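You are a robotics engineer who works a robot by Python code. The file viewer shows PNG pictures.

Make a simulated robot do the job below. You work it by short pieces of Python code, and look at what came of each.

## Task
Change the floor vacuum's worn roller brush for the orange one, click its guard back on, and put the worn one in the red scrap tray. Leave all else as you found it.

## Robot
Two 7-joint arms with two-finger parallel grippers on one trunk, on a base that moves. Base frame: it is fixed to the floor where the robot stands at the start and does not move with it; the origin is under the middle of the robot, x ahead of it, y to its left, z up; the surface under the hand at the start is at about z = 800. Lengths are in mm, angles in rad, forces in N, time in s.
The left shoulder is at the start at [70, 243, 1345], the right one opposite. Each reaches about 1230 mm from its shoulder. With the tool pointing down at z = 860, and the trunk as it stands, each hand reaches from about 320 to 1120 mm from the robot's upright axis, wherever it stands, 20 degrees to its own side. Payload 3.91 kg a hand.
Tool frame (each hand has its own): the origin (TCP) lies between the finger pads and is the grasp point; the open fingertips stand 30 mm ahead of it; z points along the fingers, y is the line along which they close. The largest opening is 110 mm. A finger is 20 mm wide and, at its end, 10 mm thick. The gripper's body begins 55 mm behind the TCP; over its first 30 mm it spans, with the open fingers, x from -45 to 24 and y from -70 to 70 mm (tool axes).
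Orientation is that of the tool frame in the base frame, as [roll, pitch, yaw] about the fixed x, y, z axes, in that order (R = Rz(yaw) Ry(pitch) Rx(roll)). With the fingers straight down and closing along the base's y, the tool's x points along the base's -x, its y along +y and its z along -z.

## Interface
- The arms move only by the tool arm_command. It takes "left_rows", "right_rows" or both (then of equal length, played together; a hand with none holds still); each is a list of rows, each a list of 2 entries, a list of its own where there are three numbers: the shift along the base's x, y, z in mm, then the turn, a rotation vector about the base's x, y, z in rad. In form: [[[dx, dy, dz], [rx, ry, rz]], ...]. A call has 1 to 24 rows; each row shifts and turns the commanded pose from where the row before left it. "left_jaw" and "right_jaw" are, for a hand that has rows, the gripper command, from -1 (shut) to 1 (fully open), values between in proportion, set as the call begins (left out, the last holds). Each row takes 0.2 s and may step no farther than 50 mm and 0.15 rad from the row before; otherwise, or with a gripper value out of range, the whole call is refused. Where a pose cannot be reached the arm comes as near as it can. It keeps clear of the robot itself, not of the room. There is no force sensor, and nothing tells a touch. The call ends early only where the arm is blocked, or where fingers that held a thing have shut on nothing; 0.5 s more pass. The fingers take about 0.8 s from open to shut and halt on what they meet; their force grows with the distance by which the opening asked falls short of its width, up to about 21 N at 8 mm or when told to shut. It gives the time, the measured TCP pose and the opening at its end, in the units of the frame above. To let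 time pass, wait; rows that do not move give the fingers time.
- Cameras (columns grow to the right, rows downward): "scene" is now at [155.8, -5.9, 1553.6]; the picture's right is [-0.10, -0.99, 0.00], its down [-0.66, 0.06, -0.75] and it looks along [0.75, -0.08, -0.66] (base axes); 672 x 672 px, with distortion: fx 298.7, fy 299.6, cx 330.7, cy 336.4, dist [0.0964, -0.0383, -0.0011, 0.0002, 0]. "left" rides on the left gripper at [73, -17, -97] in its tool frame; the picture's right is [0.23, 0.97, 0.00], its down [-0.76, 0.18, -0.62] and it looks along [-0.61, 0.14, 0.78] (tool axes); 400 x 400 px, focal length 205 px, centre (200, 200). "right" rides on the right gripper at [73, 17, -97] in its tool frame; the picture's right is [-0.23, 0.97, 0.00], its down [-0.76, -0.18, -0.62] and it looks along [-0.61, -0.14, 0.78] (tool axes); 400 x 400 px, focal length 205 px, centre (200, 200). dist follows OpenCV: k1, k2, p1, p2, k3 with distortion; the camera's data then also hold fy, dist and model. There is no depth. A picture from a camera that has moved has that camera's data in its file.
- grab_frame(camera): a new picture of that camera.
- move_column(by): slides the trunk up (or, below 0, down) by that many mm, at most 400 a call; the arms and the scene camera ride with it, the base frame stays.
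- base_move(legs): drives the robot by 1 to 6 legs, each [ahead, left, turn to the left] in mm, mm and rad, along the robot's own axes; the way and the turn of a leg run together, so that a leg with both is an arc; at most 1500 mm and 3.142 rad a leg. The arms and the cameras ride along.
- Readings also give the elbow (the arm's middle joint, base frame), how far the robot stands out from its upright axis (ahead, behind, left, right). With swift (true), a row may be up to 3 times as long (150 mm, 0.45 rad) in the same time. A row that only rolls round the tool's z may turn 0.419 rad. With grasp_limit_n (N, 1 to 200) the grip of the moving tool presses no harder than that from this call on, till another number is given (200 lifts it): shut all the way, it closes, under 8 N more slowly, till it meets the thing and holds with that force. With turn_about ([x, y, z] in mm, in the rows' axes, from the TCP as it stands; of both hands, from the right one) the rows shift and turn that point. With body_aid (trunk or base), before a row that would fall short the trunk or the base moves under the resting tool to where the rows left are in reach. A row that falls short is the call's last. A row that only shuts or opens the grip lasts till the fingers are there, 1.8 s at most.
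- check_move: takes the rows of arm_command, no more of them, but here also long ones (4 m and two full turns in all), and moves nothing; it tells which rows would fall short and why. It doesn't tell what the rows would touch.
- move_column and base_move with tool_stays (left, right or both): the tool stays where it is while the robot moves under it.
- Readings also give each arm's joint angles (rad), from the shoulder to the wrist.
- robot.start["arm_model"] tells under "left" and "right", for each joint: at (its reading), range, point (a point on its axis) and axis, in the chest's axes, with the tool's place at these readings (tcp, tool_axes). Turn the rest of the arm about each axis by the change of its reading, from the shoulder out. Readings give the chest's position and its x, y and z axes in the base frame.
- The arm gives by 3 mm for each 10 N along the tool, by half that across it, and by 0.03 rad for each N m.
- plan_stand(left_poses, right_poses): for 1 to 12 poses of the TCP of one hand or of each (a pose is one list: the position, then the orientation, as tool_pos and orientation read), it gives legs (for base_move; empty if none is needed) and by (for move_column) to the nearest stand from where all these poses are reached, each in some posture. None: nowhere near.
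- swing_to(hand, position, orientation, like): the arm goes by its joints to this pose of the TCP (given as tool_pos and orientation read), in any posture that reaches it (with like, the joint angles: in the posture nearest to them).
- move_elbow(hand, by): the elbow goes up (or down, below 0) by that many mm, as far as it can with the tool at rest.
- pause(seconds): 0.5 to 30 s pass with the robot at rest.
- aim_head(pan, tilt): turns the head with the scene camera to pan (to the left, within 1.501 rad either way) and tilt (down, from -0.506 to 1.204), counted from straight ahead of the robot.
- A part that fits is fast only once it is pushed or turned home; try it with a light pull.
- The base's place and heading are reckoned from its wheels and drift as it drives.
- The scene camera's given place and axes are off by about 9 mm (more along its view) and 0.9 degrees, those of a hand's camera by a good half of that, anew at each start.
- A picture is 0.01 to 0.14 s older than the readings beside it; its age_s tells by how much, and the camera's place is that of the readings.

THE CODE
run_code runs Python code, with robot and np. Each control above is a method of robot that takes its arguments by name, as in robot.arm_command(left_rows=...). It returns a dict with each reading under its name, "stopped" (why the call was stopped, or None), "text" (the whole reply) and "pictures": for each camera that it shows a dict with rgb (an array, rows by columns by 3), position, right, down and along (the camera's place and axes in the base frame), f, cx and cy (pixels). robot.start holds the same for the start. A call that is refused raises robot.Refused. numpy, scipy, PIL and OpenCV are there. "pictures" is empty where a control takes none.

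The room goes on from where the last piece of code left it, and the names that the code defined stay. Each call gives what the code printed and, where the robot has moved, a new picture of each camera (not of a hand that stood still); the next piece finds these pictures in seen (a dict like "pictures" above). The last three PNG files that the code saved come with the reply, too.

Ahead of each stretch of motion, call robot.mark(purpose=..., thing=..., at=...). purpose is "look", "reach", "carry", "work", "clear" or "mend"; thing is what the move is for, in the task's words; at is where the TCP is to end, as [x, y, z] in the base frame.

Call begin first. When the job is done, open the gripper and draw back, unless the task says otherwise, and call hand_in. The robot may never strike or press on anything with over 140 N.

Request:
begin()

```text
The code runs in /workdir/runs/start0.
t: 0.0
left_tool_pos: [624.3, 511.8, 1007.9]
left_orientation: [-3.141, -0.003, -3.14]
left_opening: 110.3
left_joint angles: [0.374, 1.225, -0.45, 2.007, 1.253, -1.653, 0.562]
left_elbow: [172.6, 746.6, 1175.1]
right_tool_pos: [634.7, -88.8, 982.0]
right_orientation: [-3.141, -0.002, -3.141]
right_opening: 110.1
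right_joint angles: [1.246, 0.714, -1.532, 2.059, -1.876, 1.529, -1.794]
right_elbow: [481.9, -569.5, 1206.9]
trunk travel left (down, up): [-790.0, 150.0]
robot x, y, heading: [0.9, 1.0, -0.001]
stands out: [687.0, 270.0, 844.0, 645.0]
chest position: [10.3, 2.5, 1344.4]
chest axes: [[1.0, 0.0, -0.0079], [0.0, 1.0, -0.0023], [0.0079, 0.0023, 1.0]]
head pan, tilt: [-0.099, 0.716]
at 0 s; pictures: scene, right, left
```

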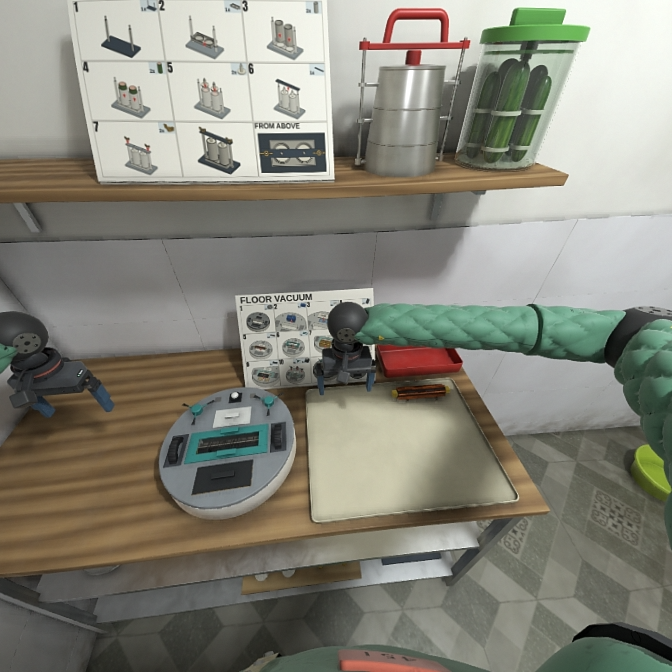

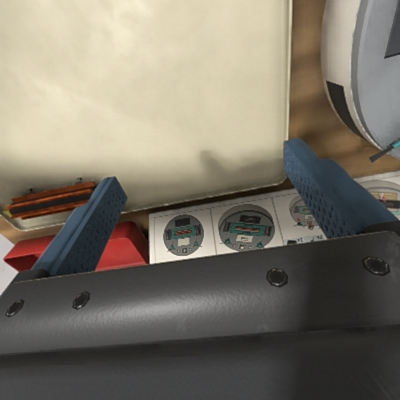

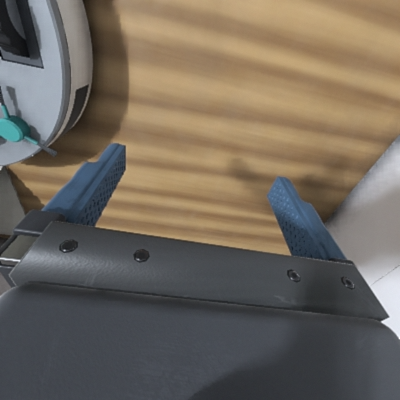

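```python
from PIL import Image
import cv2, os
print(robot.start.keys())
print(robot.start['text'])
P=robot.start['pictures']
for k,p in P.items():
    print(k,{a:b for a,b in p.items() if a!='rgb'})
def crop(p,box,s,name):
    im=Image.fromarray(np.asarray(p['rgb']).astype(np.uint8)).crop(box)
    im=im.resize((int(im.width*s),int(im.height*s)),Image.LANCZOS); im.save(name)
crop(P['scene'],(145,370,315,530),6,'a.png')
crop(P['scene'],(225,280,395,400),6,'b.png')
crop(P['scene'],(360,320,500,430),7,'c.png')
print(robot.start['arm_model'])
```

```text
dict_keys(['stopped', 'text', 't', 'left_tool_pos', 'left_orientation', 'left_opening', 'left_joint angles', 'left_elbow', 'right_tool_pos', 'right_orientation', 'right_opening', 'right_joint angles', 'right_elbow', 'trunk travel left (down, up)', 'robot x, y, heading', 'stands out', 'chest position', 'chest axes', 'head pan, tilt', 'pictures', 'arm_model'])
t: 0.0
left_tool_pos: [624.3, 511.8, 1007.9]
left_orientation: [-3.141, -0.003, -3.14]
left_opening: 110.3
left_joint angles: [0.374, 1.225, -0.45, 2.007, 1.253, -1.653, 0.562]
left_elbow: [172.6, 746.6, 1175.1]
right_tool_pos: [634.7, -88.8, 982.0]
right_orientation: [-3.141, -0.002, -3.141]
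right_opening: 110.1
right_joint angles: [1.246, 0.714, -1.532, 2.059, -1.876, 1.529, -1.794]
right_elbow: [481.9, -569.5, 1206.9]
trunk travel left (down, up): [-790.0, 150.0]
robot x, y, heading: [0.9, 1.0, -0.001]
stands out: [687.0, 270.0, 844.0, 645.0]
chest position: [10.3, 2.5, 1344.4]
chest axes: [[1.0, 0.0, -0.0079], [0.0, 1.0, -0.0023], [0.0079, 0.0023, 1.0]]
head pan, tilt: [-0.099, 0.716]
scene {'position': array([ 155.8,   -5.9, 1553.6]), 'right': array([-0.1   , -0.995 ,  0.0031]), 'down': array([-0.6589,  0.0639, -0.7495]), 'along': array([ 0.7456, -0.077 , -0.662 ]), 'f': 298.7, 'cx': 330.7, 'cy': 336.4, 'fy': 299.6, 'dist': array([ 0.0964, -0.0383, -0.0011,  0.0002,  0.    ]), 'model': 'radial', 'age_s': 0.085}
right {'position': array([ 563.8,  -69.2, 1078. ]), 'right': array([ 0.2275,  0.9738, -0.0021]), 'down': array([ 0.763 , -0.1768,  0.6216]), 'along': array([ 0.605 , -0.1431, -0.7833]), 'f': 205.1, 'cx': 200.0, 'cy': 200.0, 'age_s': 0.081}
left {'position': array([ 548.8,  496.9, 1105. ]), 'right': array([-2.266e-01,  9.740e-01, -3.000e-04]), 'down': array([0.7618, 0.1775, 0.623 ]), 'along': array([ 0.6068,  0.141 , -0.7822]), 'f': 205.1, 'cx': 200.0, 'cy': 200.0, 'age_s': 0.095}
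{'left': {'at': [0.3742, 1.22522, -0.45012, 2.008, 1.25227, -1.65248, 0.56217], 'range': [[-1.15192, 2.96706], [-0.40143, 2.56563], [-2.56563, 2.56563], [0.03491, 2.51327], [-2.86234, 2.86234], [-2.00713, 2.00713], [-3.00197, 3.00197]], 'point': [[59.4, 152.8, 1.6], [59.4, 239.4, 1.8], [79.8, 392.2, -48.9], [164.3, 743.2, -168.7], [318.5, 687.5, -165.2], [604.3, 506.9, -134.0], [605.1, 507.1, -189.0]], 'axis': [[0.0, -1.0, -0.0023], [0.9279, -0.0008, 0.3728], [-0.1263, -0.9416, 0.3121], [-0.0879, -0.3028, -0.949], [-0.8417, 0.5321, -0.0918], [-0.5335, -0.8458, -0.0107], [-0.0143, -0.0036, 0.9999]], 'slides': [False, False, False, False, False, False, False], 'tcp': [607.0, 507.6, -324.0], 'tool_axes': [[-0.9999, 0.0006, -0.0143], [0.0005, 1.0, 0.0036], [0.0143, 0.0036, -0.9999]]}, 'right': {'at': [1.24547, 0.71436, -1.5317, 2.06019, -1.87588, 1.52943, -1.79402], 'range': [[-1.15192, 2.96706], [-0.40143, 2.56563], [-2.56563, 2.56563], [0.03491, 2.51327], [-2.86234, 2.86234], [-2.00713, 2.00713], [-3.00197, 3.00197]], 'point': [[59.4, -159.0, 0.9], [59.4, -245.6, 0.7], [175.8, -351.8, -37.8], [471.1, -571.5, -133.8], [541.2, -424.2, -150.0], [616.6, -93.4, -161.7], [617.4, -93.2, -216.7]], 'axis': [[0.0, -1.0, -0.0023], [-0.3121, 0.0022, -0.95], [0.7178, -0.6546, -0.2373], [0.2876, -0.0317, 0.9572], [0.2223, 0.9744, -0.0345], [-0.975, 0.2219, -0.0135], [0.0147, 0.0036, -0.9999]], 'slides': [False, False, False, False, False, False, False], 'tcp': [619.4, -92.7, -351.7], 'tool_axes': [[-0.9999, 0.0005, -0.0147], [0.0004, 1.0, 0.0036], [0.0147, 0.0036, -0.9999]]}}
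at 0 s; pictures: a.png, b.png, c.png
```

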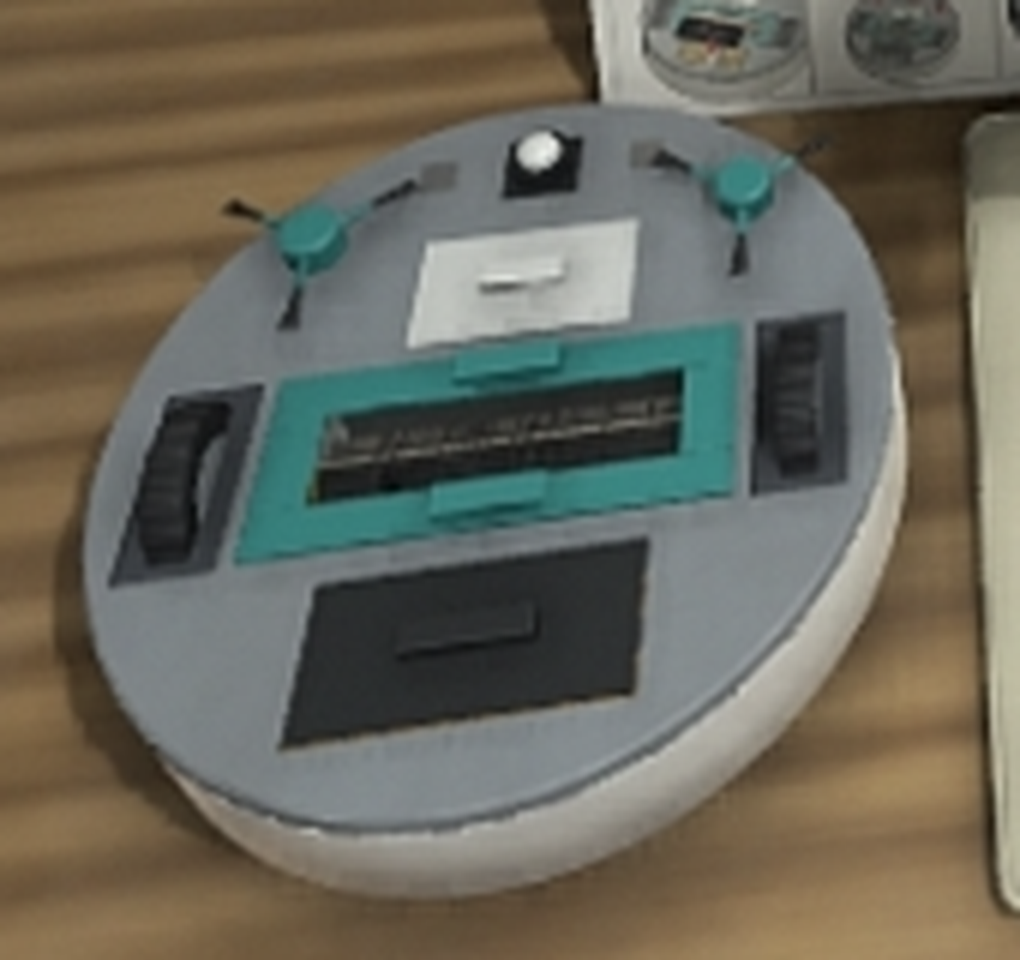

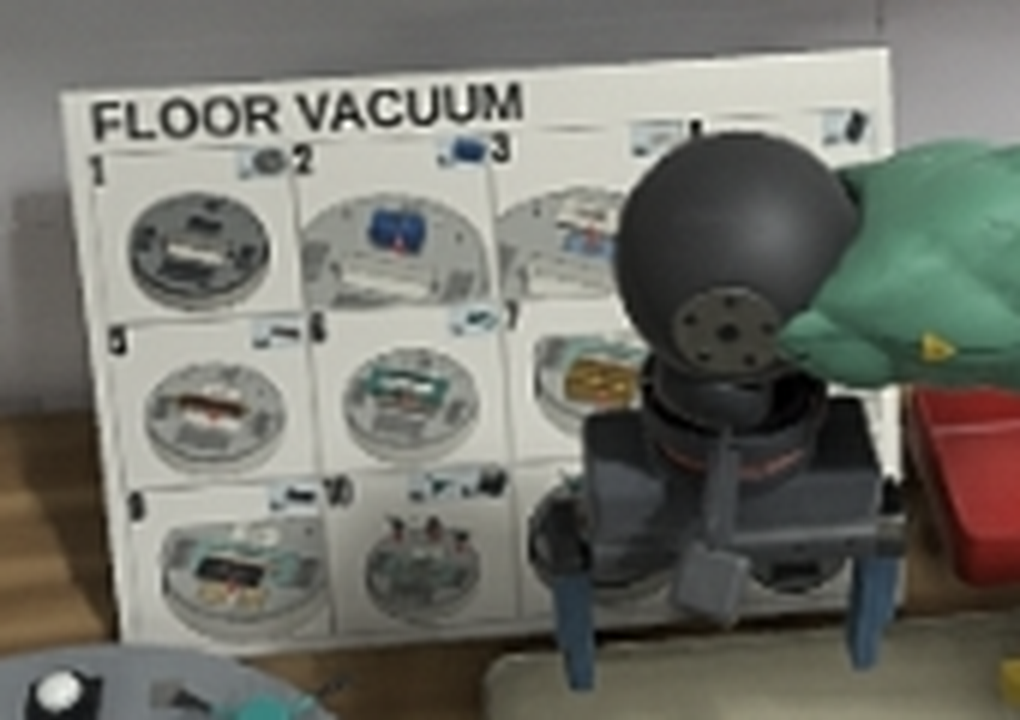

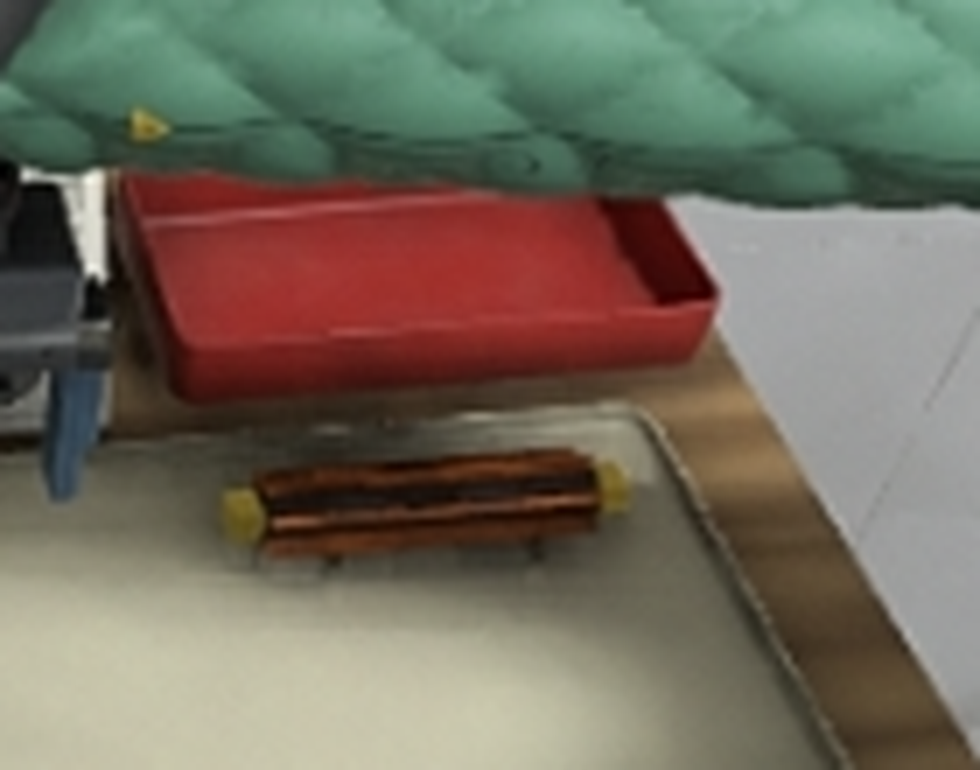

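```python
def ray(p,u,v):
    if 'dist' in p:
        K=np.array([[p['f'],0,p['cx']],[0,p['fy'],p['cy']],[0,0,1]])
        x,y=cv2.undistortPoints(np.array([[[u,v]]],float),K,np.array(p['dist']))[0,0]
    else:
        x=(u-p['cx'])/p['f']; y=(v-p['cy'])/p['f']
    d=np.array(p['along'])+x*np.array(p['right'])+y*np.array(p['down'])
    return np.array(p['position'],float), d/np.linalg.norm(d)
def onz(p,u,v,z):
    o,d=ray(p,u,v); return o+d*(z-o[2])/d[2]
def proj(p,X):
    X=np.atleast_2d(np.array(X,float))-p['position']
    x=X@p['right']/(X@p['along']); y=X@p['down']/(X@p['along'])
    if 'dist' in p:
        k1,k2,p1,p2,k3=p['dist']; r2=x*x+y*y; g=1+k1*r2+k2*r2*r2+k3*r2**3
        x,y=x*g+2*p1*x*y+p2*(r2+2*x*x), y*g+p1*(r2+2*y*y)+2*p2*x*y
    return np.stack([p['cx']+p['f']*x,p['cy']+p.get('fy',p['f'])*y],1)
def tri(obs):
    A=np.zeros((3,3));b=np.zeros(3); rs=[]
    for p,u,v in obs:
        o,d=ray(p,u,v); M=np.eye(3)-np.outer(d,d); A+=M; b+=M@o; rs.append((o,M))
    X=np.linalg.solve(A,b)
    return X,[round(float(np.linalg.norm(M@(X-o))),1) for o,M in rs]
def grab(cam,n=6):
    ps=[robot.grab_frame(camera=cam)['pictures'][cam] for i in range(n)]
    p=dict(ps[-1]); p['rgb']=np.mean([np.asarray(q['rgb'],float) for q in ps],0); return p
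S0=grab('scene');R0=grab('right');L0=grab('left')
crop(S0,(175,410,285,480),9,'a.png')
crop(R0,(0,0,400,300),3,'b.png')
crop(L0,(0,0,200,250),4,'c.png')
np.set_printoptions(precision=1,suppress=True)
```

```text
at 0 s; pictures: a.png, b.png, c.png
```

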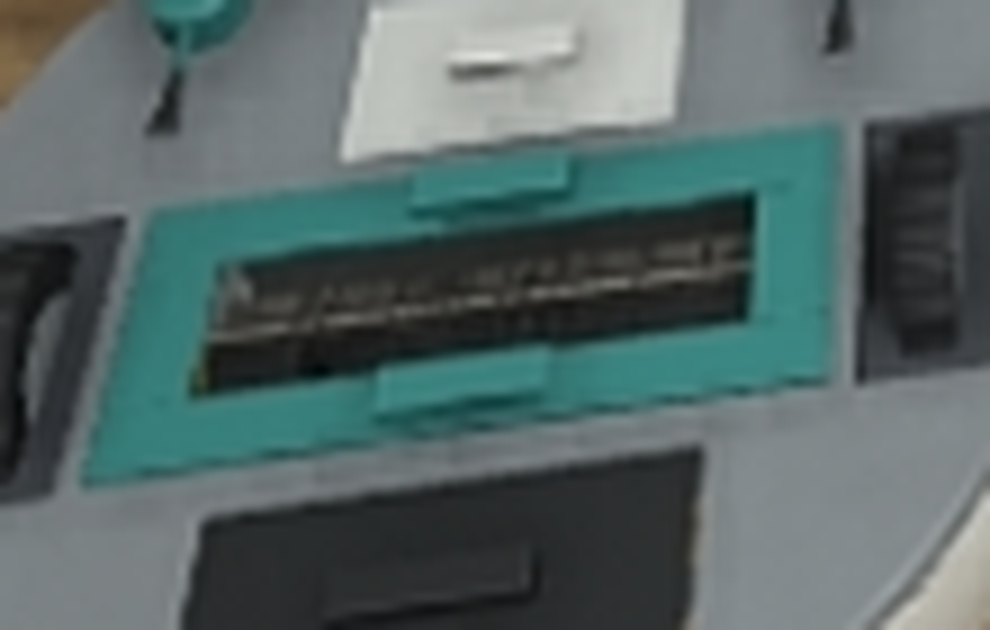

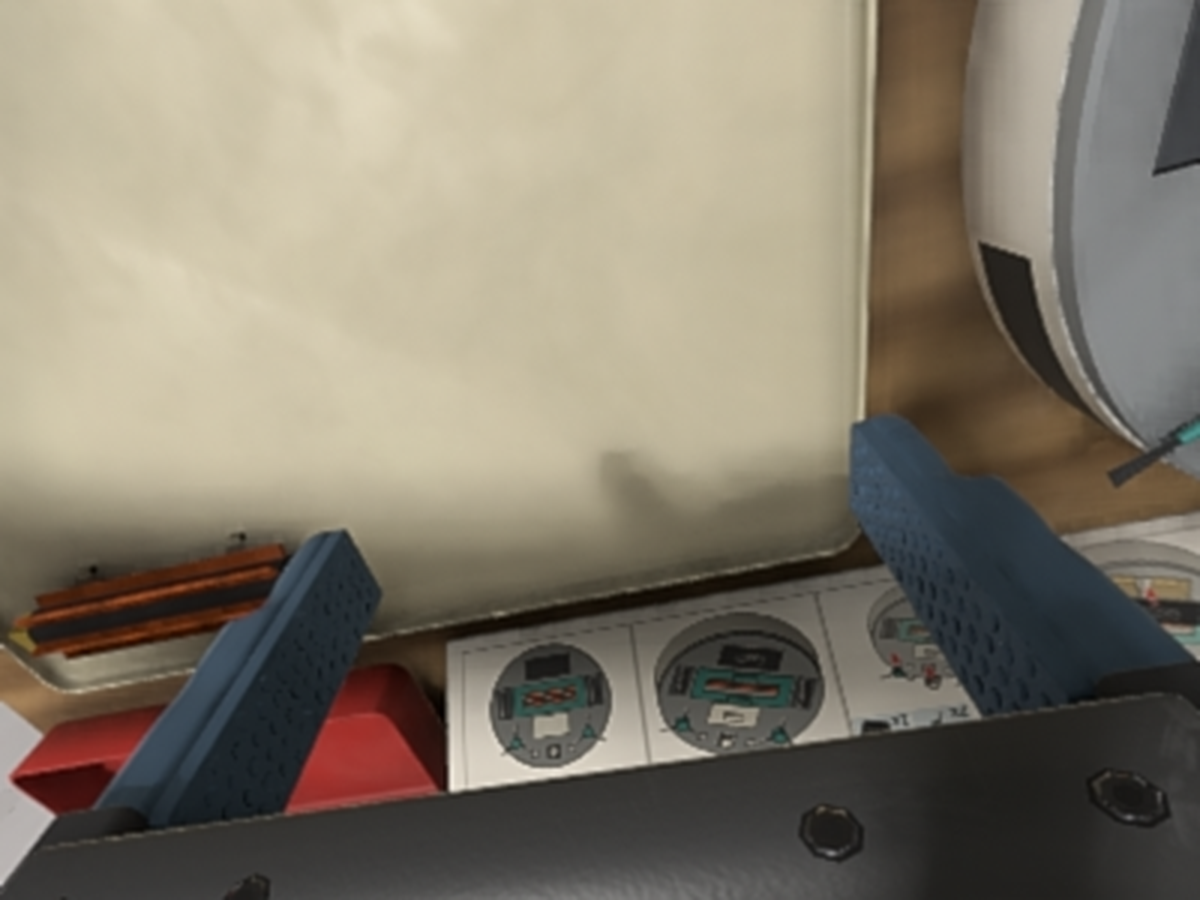

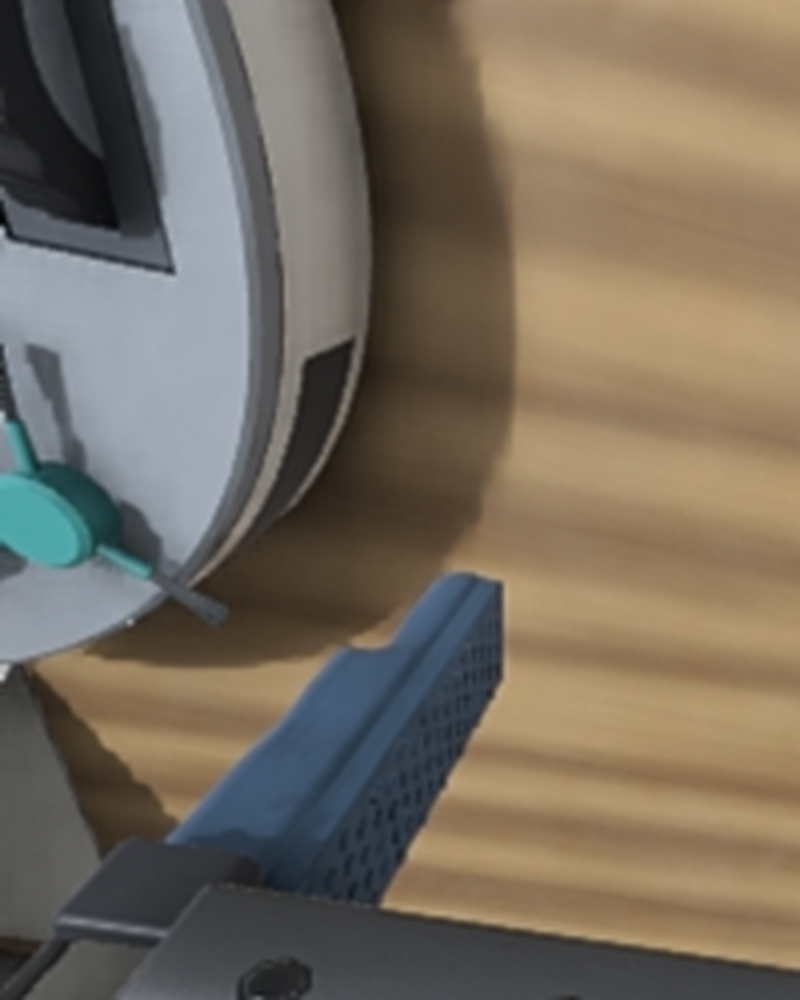

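```python
print(tri([(S0,173.0,436.3),(L0,43.75,68)]))
print(tri([(S0,286,421.8),(R0,384.7,58.3)]))
print('brush end',tri([(S0,360+615/7,320+487/7),(R0,22/3,640/3)]))
print('tray corner',tri([(S0,360+718/7,320+297/7),(R0,12/3,777/3)]))
print('chock',tri([(S0,360+333/7,320+562/7),(R0,240/3,538/3)]),tri([(S0,360+537/7,320+546/7),(R0,93/3,570/3)]))
for z in (870,880):
  for n,(u,v) in dict(fl=(150,212),fr=(839,122),nr=(833,381),nl=(80,489),tabf_l=(412,190),tabf_r=(573,170),tabn_l=(376,380),tabn_r=(548,355)).items():
    print(z,n,onz(S0,175+u/9,410+v/9,z))
for n,(u,v) in dict(m1=(306,389),m2=(452,377),m3=(520,501),m4=(312,523),t1=(386,377),t2=(460,371),sheet=(245,388),sheet2=(375,381),tab=(549,513)).items(): print(n,onz(S0,u,v,800))
```

```text
(array([608.8, 345.1, 852.4]), [1.8, 1.8])
(array([605.1,  65.8, 879. ]), [6.1, 6.1])
brush end (array([ 704. , -420. ,  830.4]), [6.3, 6.3])
tray corner (array([ 792.6, -499.4,  845.1]), [4.2, 4.2])
chock (array([ 694.2, -299.8,  796.2]), [1.4, 1.4]) (array([ 692.8, -389.1,  799.5]), [1.5, 1.5])
870 fl [597.8 293.9 870. ]
870 fr [604.5 108.7 870. ]
870 nr [527.3 105.4 870. ]
870 nl [520.8 291.5 870. ]
870 tabf_l [596.2 224.7 870. ]
870 tabf_r [597.4 181.6 870. ]
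870 tabn_l [541.2 223.8 870. ]
870 tabn_r [543.  180.5 870. ]
880 fl [591.3 289.6 880. ]
880 fr [597.9 107.1 880. ]
880 nr [521.8 103.8 880. ]
880 nl [515.5 287.1 880. ]
880 tabf_l [589.8 221.3 880. ]
880 tabf_r [591.  178.8 880. ]
880 tabn_l [535.6 220.5 880. ]
880 tabn_r [537.3 177.8 880. ]
m1 [762.2   9.5 800. ]
m2 [ 767.5 -467.6  800. ]
m3 [ 397.5 -467.9  800. ]
m4 [393.9   9.2 800. ]
t1 [ 786.6 -254.7  800. ]
t2 [ 790.4 -504.1  800. ]
sheet [786.2 200.6 800. ]
sheet2 [ 773.2 -215.1  800. ]
tab [ 369.4 -516.7  800. ]
at 0 s; pictures: none, as the robot has not moved
```

```python
from scipy.spatial.transform import Rotation as Rot, Slerp
state=dict(robot.start)
def Rdown(yaw_deg):
    return Rot.from_euler('z',np.radians(yaw_deg))*Rot.from_matrix(np.diag([-1.,1,-1]))
def pose(h): return np.array(state[h+'_tool_pos'],float), Rot.from_euler('xyz',state[h+'_orientation'])
def rounded(pts,rad):
    pts=[np.array(p,float) for p in pts]; out=[pts[0]]
    for i in range(1,len(pts)-1):
        a,b,c=pts[i-1],pts[i],pts[i+1]
        la,lc=np.linalg.norm(a-b),np.linalg.norm(c-b)
        ra=min(rad,la*(0.5 if i>1 else 0.9)); rc=min(rad,lc*(0.5 if i<len(pts)-2 else 0.9))
        p0=b+(a-b)/la*ra; p2=b+(c-b)/lc*rc
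        for t in np.linspace(0,1,15): out.append((1-t)**2*p0+2*t*(1-t)*b+t*t*p2)
    out.append(pts[-1]); return np.array(out)
def mkrows(h,wps,R1=None,step=40,rad=30,rstep=0.12,rwin=(0,1),nmin=2):
    p0,R0_=pose(h)
    pl=rounded([p0]+list(wps),rad); s=np.r_[0,np.cumsum(np.linalg.norm(np.diff(pl,axis=0),axis=1))]
    rv=np.zeros(3) if R1 is None else (R1*R0_.inv()).as_rotvec()
    for n in range(nmin,25):
        t=(np.arange(n)+0.5)/n; w=np.minimum(1,np.minimum(t,1-t)/min(0.3,2.5/n)); f=np.r_[0,np.cumsum(w)]/w.sum()
        pp=np.stack([np.interp(f*s[-1],s,pl[:,k]) for k in range(3)],1)
        g=np.clip((f-rwin[0])/(rwin[1]-rwin[0]),0,1)
        d=np.diff(pp,axis=0); dr=np.diff(g)[:,None]*rv
        if np.linalg.norm(d,axis=1).max()<=step and np.linalg.norm(dr,axis=1).max()<=rstep: break
    return [[a.tolist(),b.tolist()] for a,b in zip(d,dr)]
def rep(r):
    state.update({k:v for k,v in r.items() if k!='pictures'})
    print('t',r['t'],'stopped',r['stopped'])
    for h in ('left','right'): print(' ',h,state[h+'_tool_pos'],state[h+'_orientation'],state[h+'_opening'])
    if r['stopped']: print(r['text'])
    return r
def jaw(mm): return float(np.clip(mm/55-1,-1,1))
def go(h,wps,R1=None,j=None,extra={},**k):
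    a={h+'_rows':mkrows(h,wps,R1,**k)}
    if j is not None: a[h+'_jaw']=j
    return rep(robot.arm_command(**a,**extra))
rows=mkrows('left',[[565,270,995]],Rdown(-88.5))
print(len(rows),robot.check_move(left_rows=rows)['text'])
robot.mark(purpose='reach',thing='brush guard',at=[565,270,995])
r=rep(robot.arm_command(left_rows=rows,left_jaw=jaw(90)))
L1=grab('left'); crop(L1,(0,0,400,300),3,'a.png'); print(r['text'])
```

```text
16 every row is in reach
t 4.2 stopped None
  left [562.7, 269.0, 995.8] [-3.141, -0.001, 1.598] 89.9
  right [634.8, -88.8, 981.7] [-3.141, -0.002, -3.141] 110.1
t: 4.2
left_tool_pos: [562.7, 269.0, 995.8]
left_orientation: [-3.141, -0.001, 1.598]
left_opening: 89.9
left_joint angles: [0.6, 0.967, -0.789, 2.272, 1.126, -1.808, -0.503]
left_elbow: [275.8, 672.1, 1087.2]
right_tool_pos: [634.8, -88.8, 981.7]
right_orientation: [-3.141, -0.002, -3.141]
right_opening: 110.1
right_joint angles: [1.246, 0.712, -1.532, 2.059, -1.876, 1.532, -1.792]
right_elbow: [481.5, -569.0, 1208.5]
left joints allow a turn about the tool's z of: [2.443, -3.491]
trunk travel left (down, up): [-790.0, 150.0]
robot x, y, heading: [0.9, 1.0, -0.001]
stands out: [687.0, 270.0, 768.0, 645.0]
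chest position: [10.9, 1.0, 1344.9]
chest axes: [[1.0, -0.0001, -0.0083], [0.0001, 1.0, -0.0011], [0.0083, 0.0011, 1.0]]
head pan, tilt: [-0.099, 0.716]
at 4 s; pictures: scene, left, a.png
```

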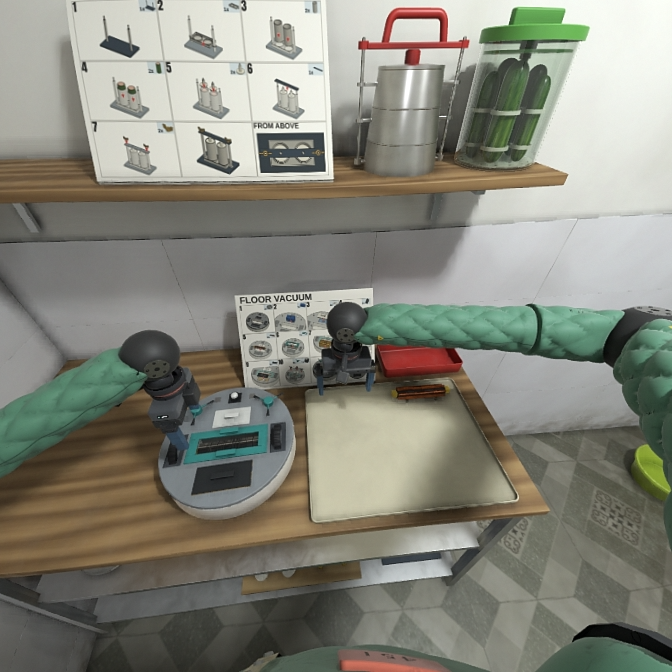

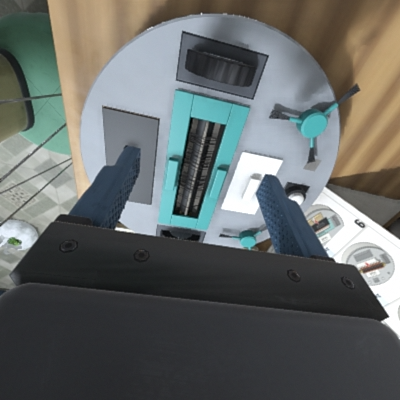

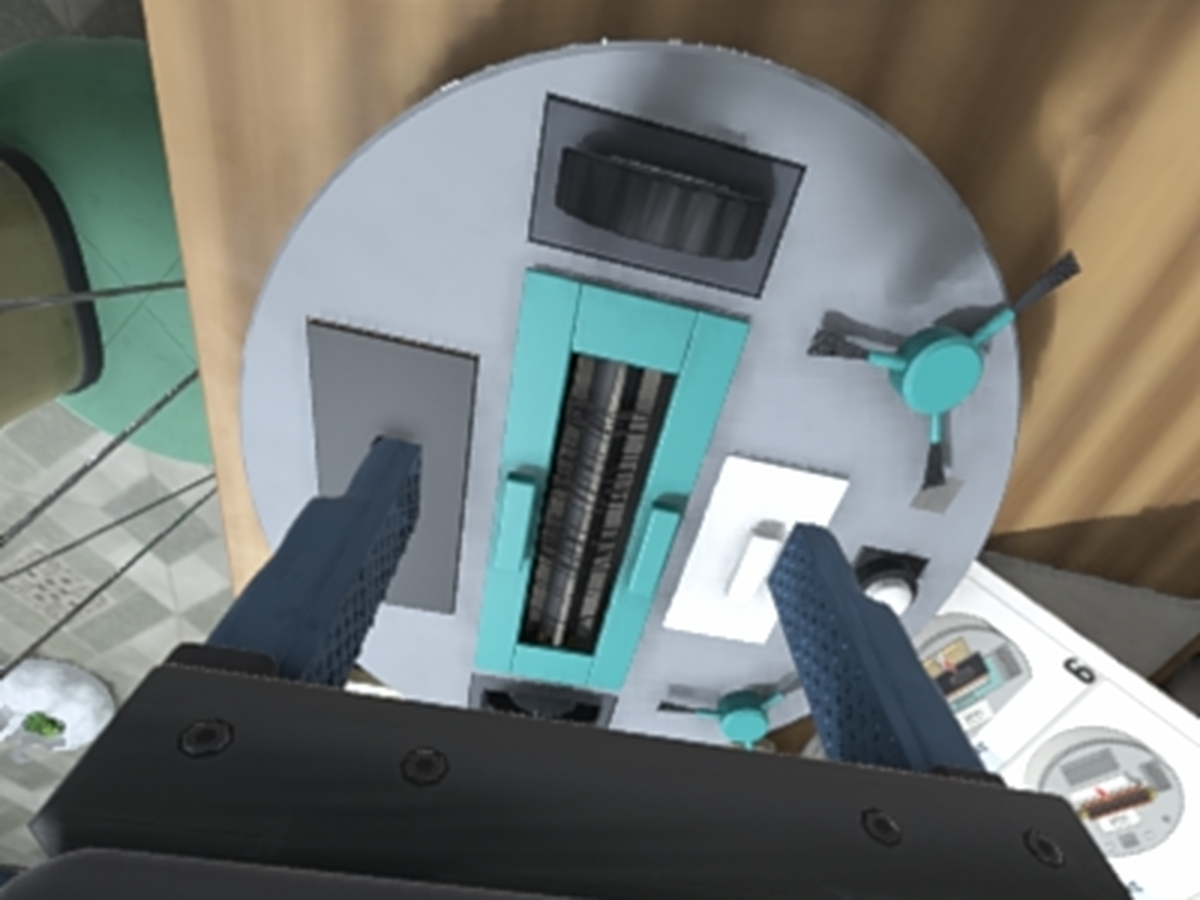

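```python
print(tri([(L1,806/3,166/3),(L0,43.75,68)]))
print('brush tip',tri([(L1,1076/3,262/3),(L0,224/4,617/4)]))
print('hub',tri([(L1,942/3,376/3),(L0,30/4,520/4)]))
G1=dict(nl=(526,270),fl=(749,322),fr=(620,690),nr=(475,669))
GS=dict(fl=(150,212),fr=(839,122),nr=(833,381),nl=(80,489))
for k in G1:
    print(k,tri([(L1,G1[k][0]/3,G1[k][1]/3),(S0,175+GS[k][0]/9,410+GS[k][1]/9)]),[onz(L1,G1[k][0]/3,G1[k][1]/3,z) for z in (860,870)])
crop(L1,(140,80,270,240),7,'a.png')
```

```text
(array([609.5, 345.3, 854.1]), [0.6, 0.6])
brush tip (array([705.1, 344.2, 863.5]), [0.0, 0.0])
hub (array([679.9, 301. , 871.1]), [0.4, 0.4])
nl (array([527.2, 295.2, 859.8]), [1.1, 1.1]) [array([528. , 294.4, 860. ]), array([528.6, 296.5, 870. ])]
fl (array([607.4, 298.8, 857.7]), [1.7, 1.7]) [array([608.2, 298.3, 860. ]), array([605.4, 300.2, 870. ])]
fr (array([611.7, 109.3, 863.9]), [2.8, 2.8]) [array([615.8, 103.2, 860. ]), array([612.6, 113.4, 870. ])]
nr (array([533.9, 105.4, 863.8]), [3.1, 3.1]) [array([536.3,  99. , 860. ]), array([536.6, 109.4, 870. ])]
at 4 s; pictures: a.png
```

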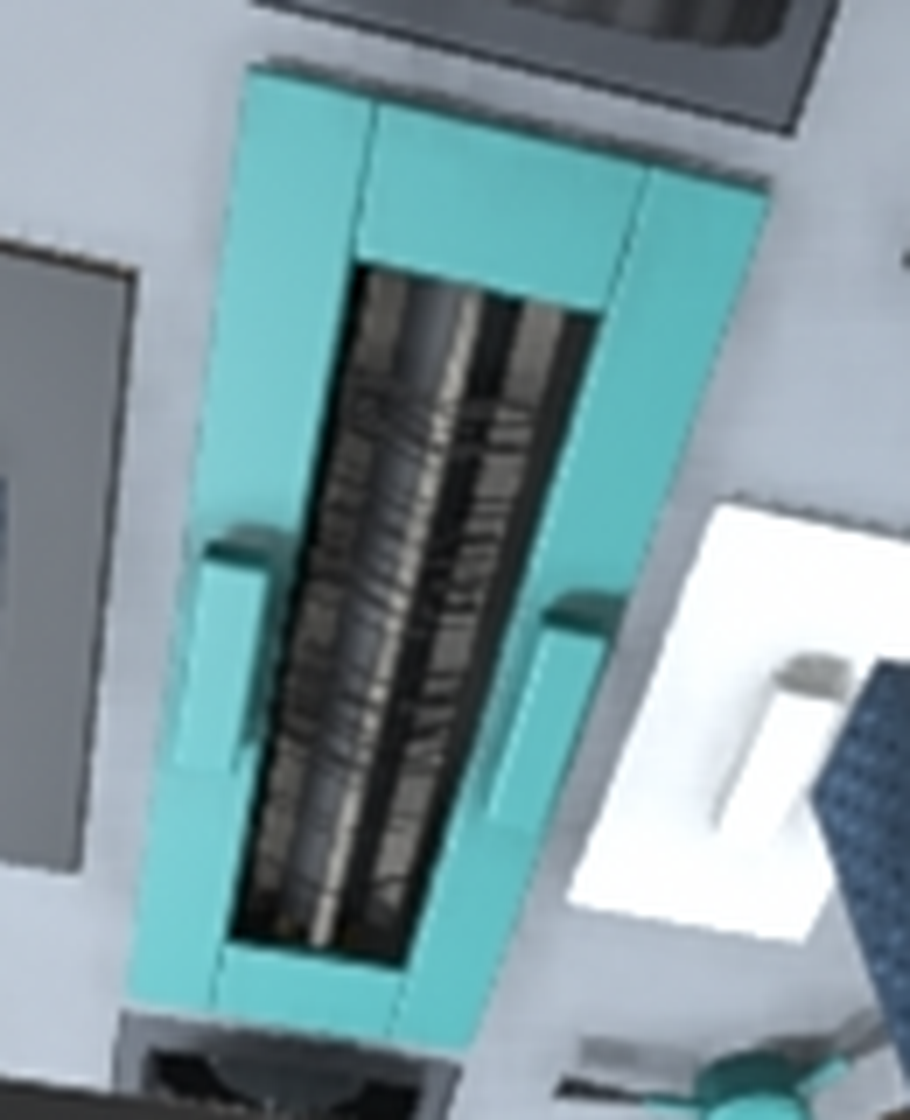

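```python
robot.mark(purpose='reach',thing='brush guard',at=[571,199,925])
r=go('left',[[571,199,925]],Rdown(-87.6),step=30)
L2=grab('left'); crop(L2,(100,0,300,250),5,'a.png'); S2=grab('scene'); crop(S2,(165,380,295,490),8,'b.png')
```

```text
t 5.6 stopped None
  left [570.4, 199.4, 926.4] [-3.137, 0.0, 1.607] 89.9
  right [634.5, -89.1, 981.8] [-3.141, -0.002, -3.141] 110.1
at 6 s; pictures: scene, left, a.png, b.png
```

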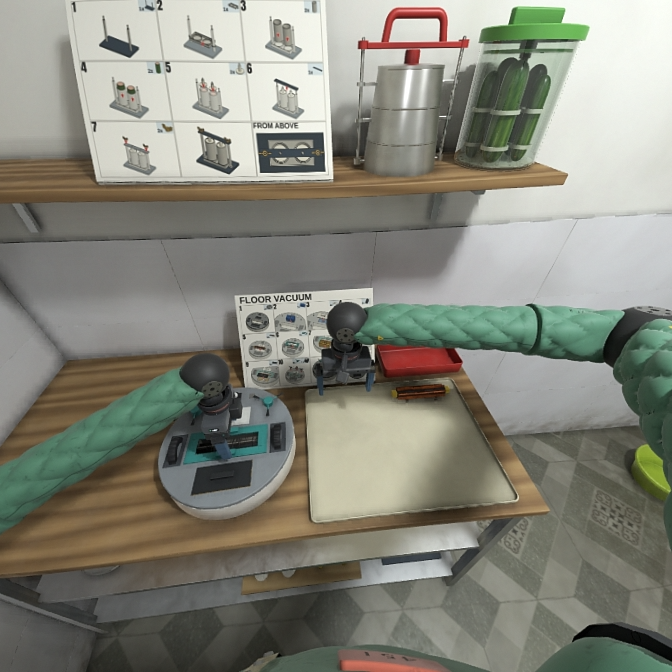

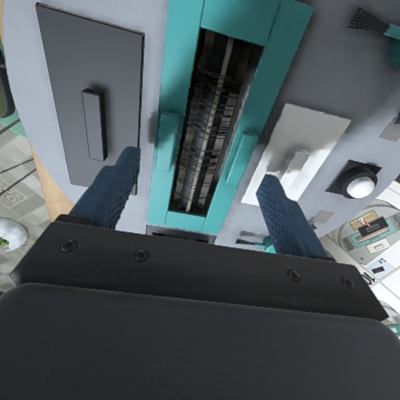

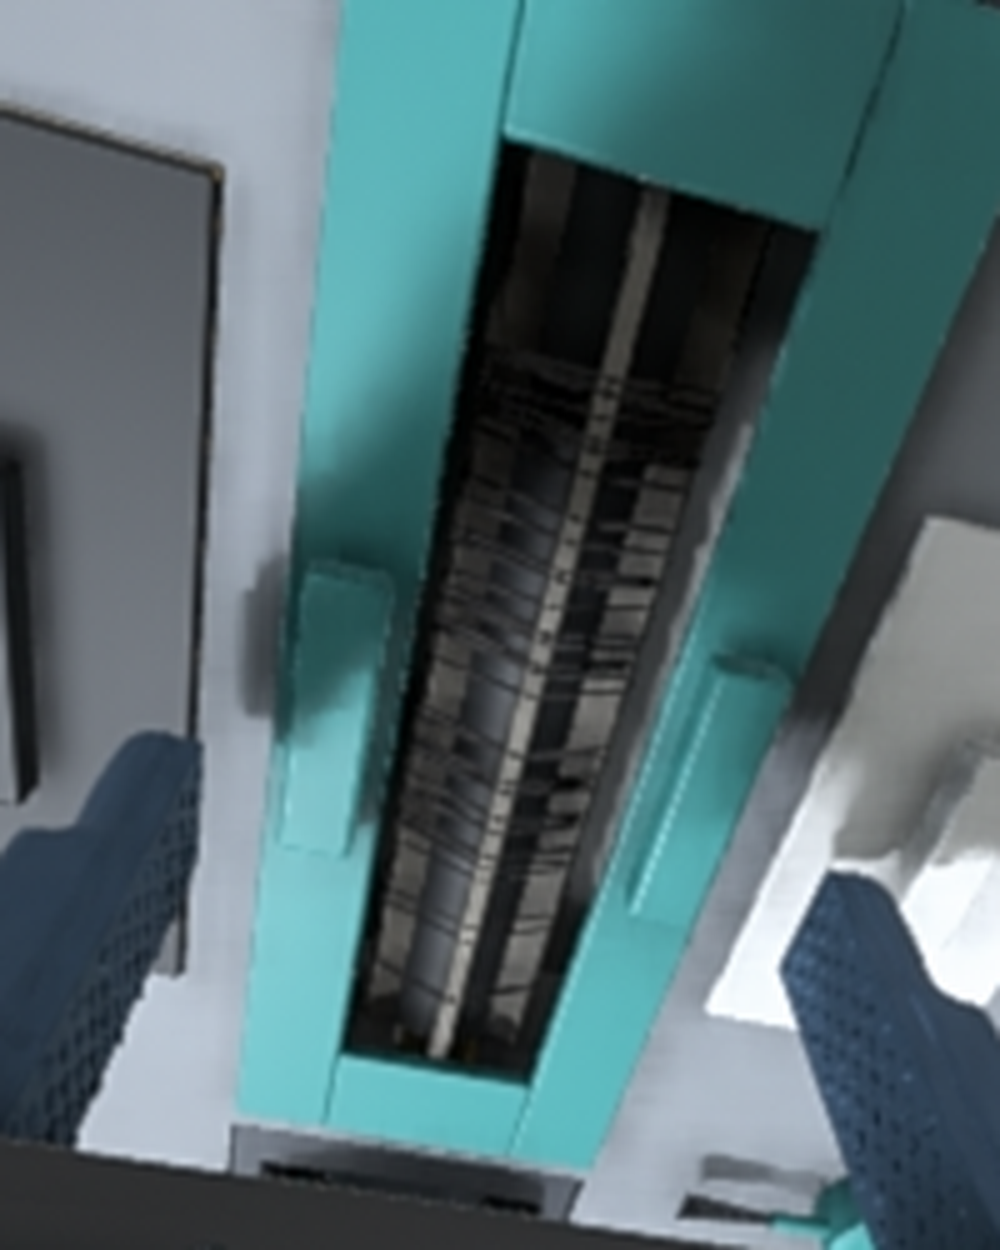

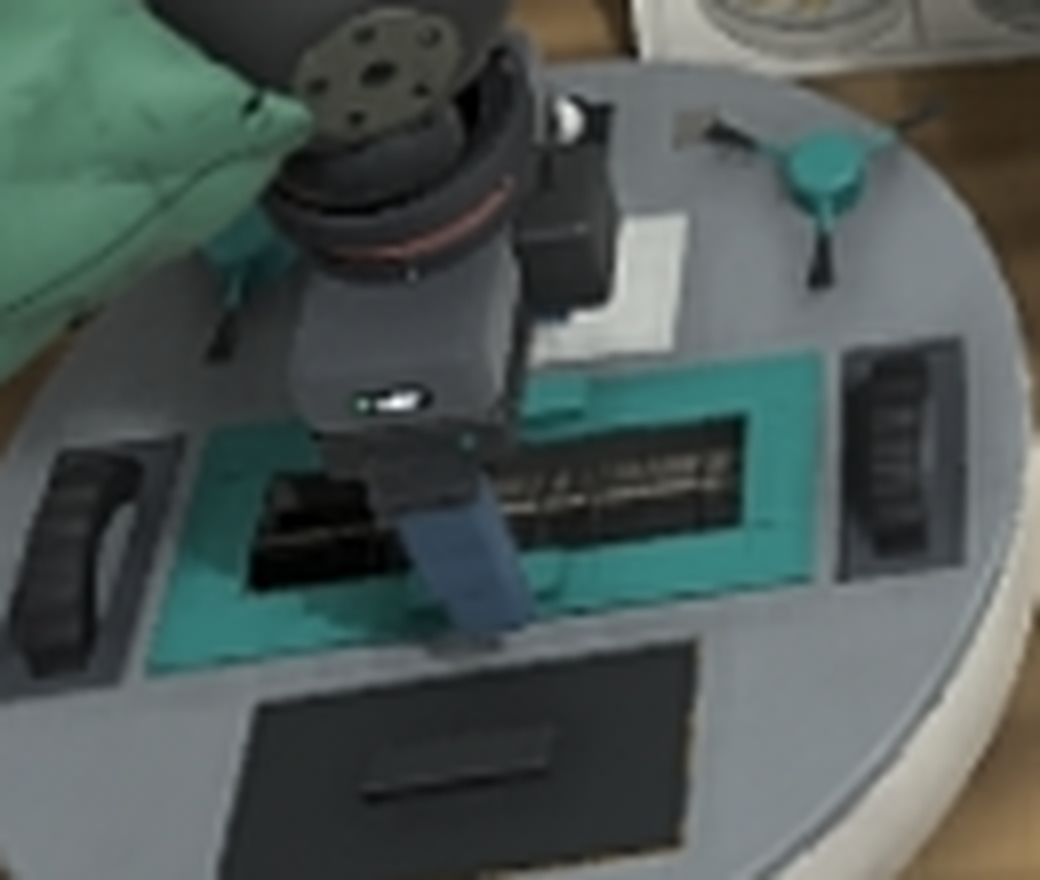

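```python
c1=lambda u,v:(L1,140+u/7,80+v/7)
c2=lambda u,v:(L2,100+u/5,v/5)
F=dict(w_nl=((357,261),(503,137)),w_fl=((602,316),(818,232)),w_nr=((226,940),(340,1052)),w_fr=((407,969),(530,1083)),
 nr=((126,1001),(238,1113)),fr=((467,1050),(594,1168)),
 tn1=((204,558),(303,570)),tn2=((268,570),(388,588)),tn3=((236,772),(346,856)),tn4=((175,764),(281,846)),
 tf1=((548,627),(722,668)),tf2=((606,640),(790,686)),tf3=((533,832),(686,928)),tf4=((488,822),(632,914)),
 wh1=((718,503),(926,517)),wh2=((568,902),(706,1012)),dk1=((136,270),(222,172)),dk2=((80,872),(184,977)))
for k,(a,b) in F.items(): print(k,tri([c1(*a),c2(*b)]), onz(*c2(*b),858 if k[0]!='t' else 870))
def toolpt(h,v):
    p,R=pose(h); return p+R.apply(v)
for s in (-1,1):
    print(proj(L2,[toolpt('left',[x,s*45,30]) for x in (10,-10)]))
crop(L2,(100,130,160,200),12,'a.png');crop(L2,(240,160,300,230),12,'b.png')
p,R=pose('left'); print(R.inv().apply(L2['position']-p))
```

```text
w_nl (array([548.8, 276.7, 875.1]), [0.4, 0.4]) [548.2 277.1 858. ]
w_fl (array([586.6, 278.1, 874. ]), [0.5, 0.5]) [590.  278.7 858. ]
w_nr (array([553.3, 149.3, 887.5]), [0.2, 0.2]) [554.3 122.7 858. ]
w_fr (array([592.9, 135.5, 870.6]), [0.5, 0.5]) [596.2 124.8 858. ]
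nr (array([535.9, 106.7, 866.7]), [0.6, 0.6]) [535.1  98.4 858. ]
fr (array([609.4, 124.4, 880.1]), [0.5, 0.5]) [618.5 102.5 858. ]
tn1 (array([535.2, 228.5, 885.7]), [0.4, 0.4]) [533.2 223.3 870. ]
tn2 (array([545.9, 228.9, 885.3]), [0.0, 0.0]) [545.5 224.1 870. ]
tn3 (array([547.8, 188.3, 886.1]), [0.3, 0.3]) [547.3 178.3 870. ]
tn4 (array([537.3, 185.6, 883.6]), [0.2, 0.2]) [536.3 177.3 870. ]
tf1 (array([592.8, 230.1, 884.4]), [0.4, 0.4]) [596.8 225.9 870. ]
tf2 (array([603.1, 230.1, 884. ]), [0.5, 0.5]) [608. 226. 870.]
tf3 (array([603. , 189.6, 886.7]), [0.3, 0.3]) [609.3 179.8 870. ]
tf4 (array([594.5, 188.8, 885.2]), [0.6, 0.6]) [598.8 180.  870. ]
wh1 (array([615.9, 253.1, 871.3]), [0.7, 0.7]) [621.  251.7 858. ]
wh2 (array([619.8, 163.3, 871.8]), [0.4, 0.4]) [625.8 153.9 858. ]
dk1 (array([517.2, 265. , 868.9]), [0.1, 0.1]) [515.  264.5 858. ]
dk2 (array([522.4, 144.4, 870.5]), [0.3, 0.3]) [520.3 134.4 858. ]
[[138.3 146.4]
 [137.  172.1]]
[[265.8 173.2]
 [254.9 194.9]]
[ 73.8 -18.7 -97.1]
at 6 s; pictures: a.png, b.png
```

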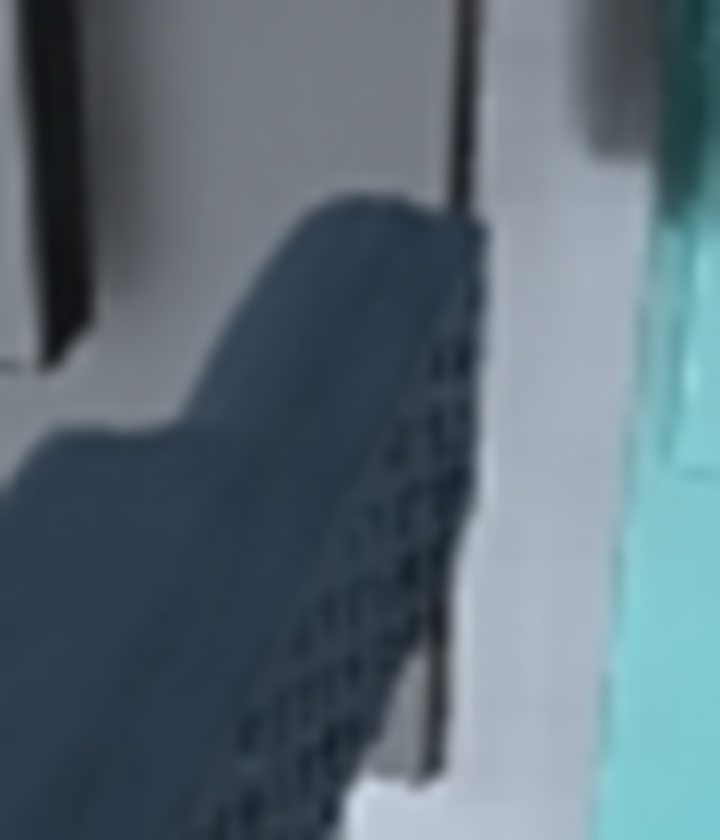

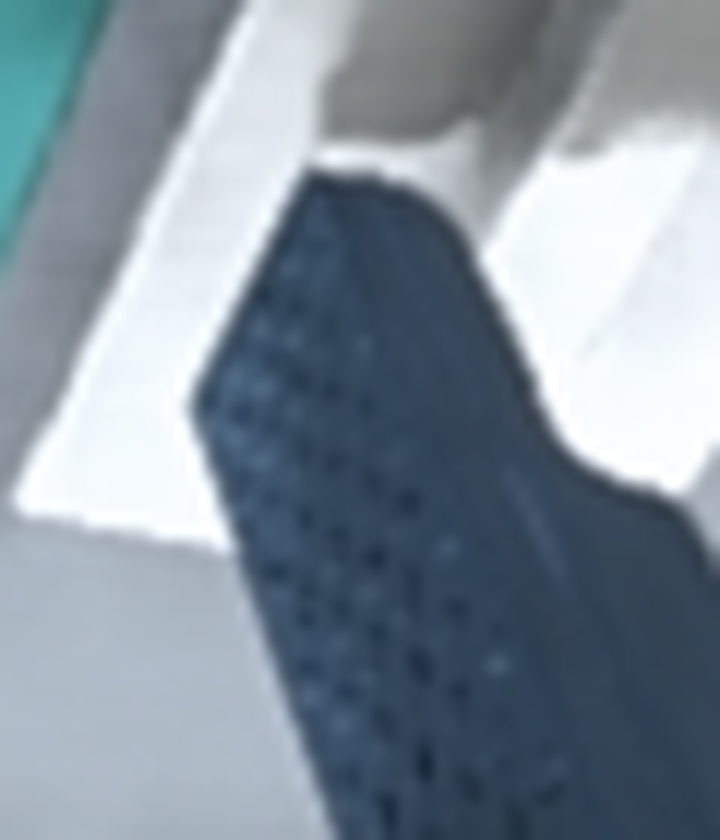

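```python
from PIL import ImageDraw
def cropg(p,box,s,name,gamma=1.0,pts=None):
    a=255*(np.asarray(p['rgb'],float)/255)**gamma
    im=Image.fromarray(np.clip(a,0,255).astype(np.uint8)).crop(box)
    im=im.resize((int(im.width*s),int(im.height*s)),Image.BICUBIC); d=ImageDraw.Draw(im)
    if pts is not None:
        for u,v in pts:
            x,y=(u-box[0])*s,(v-box[1])*s; d.ellipse([x-3,y-3,x+3,y+3],outline='red')
    if name: im.save(name)
    return im
def tips(pos,ori,w):
    R=Rot.from_euler('xyz',ori); return np.array([np.array(pos)+R.apply([x,s*(w/2+e),30]) for s in(-1,1) for x in (10,-10) for e in (0,10)])
st=robot.start
cropg(S0,(305,365,385,405),12,'a.png',pts=proj(S0,tips(st['right_tool_pos'],st['right_orientation'],110)))
cropg(S0,(25,375,125,425),10,'b.png',pts=proj(S0,tips(st['left_tool_pos'],st['left_orientation'],110)))
cropg(L2,(0,0,400,280),3,'c.png')
```

```text
at 6 s; pictures: a.png, b.png, c.png
```

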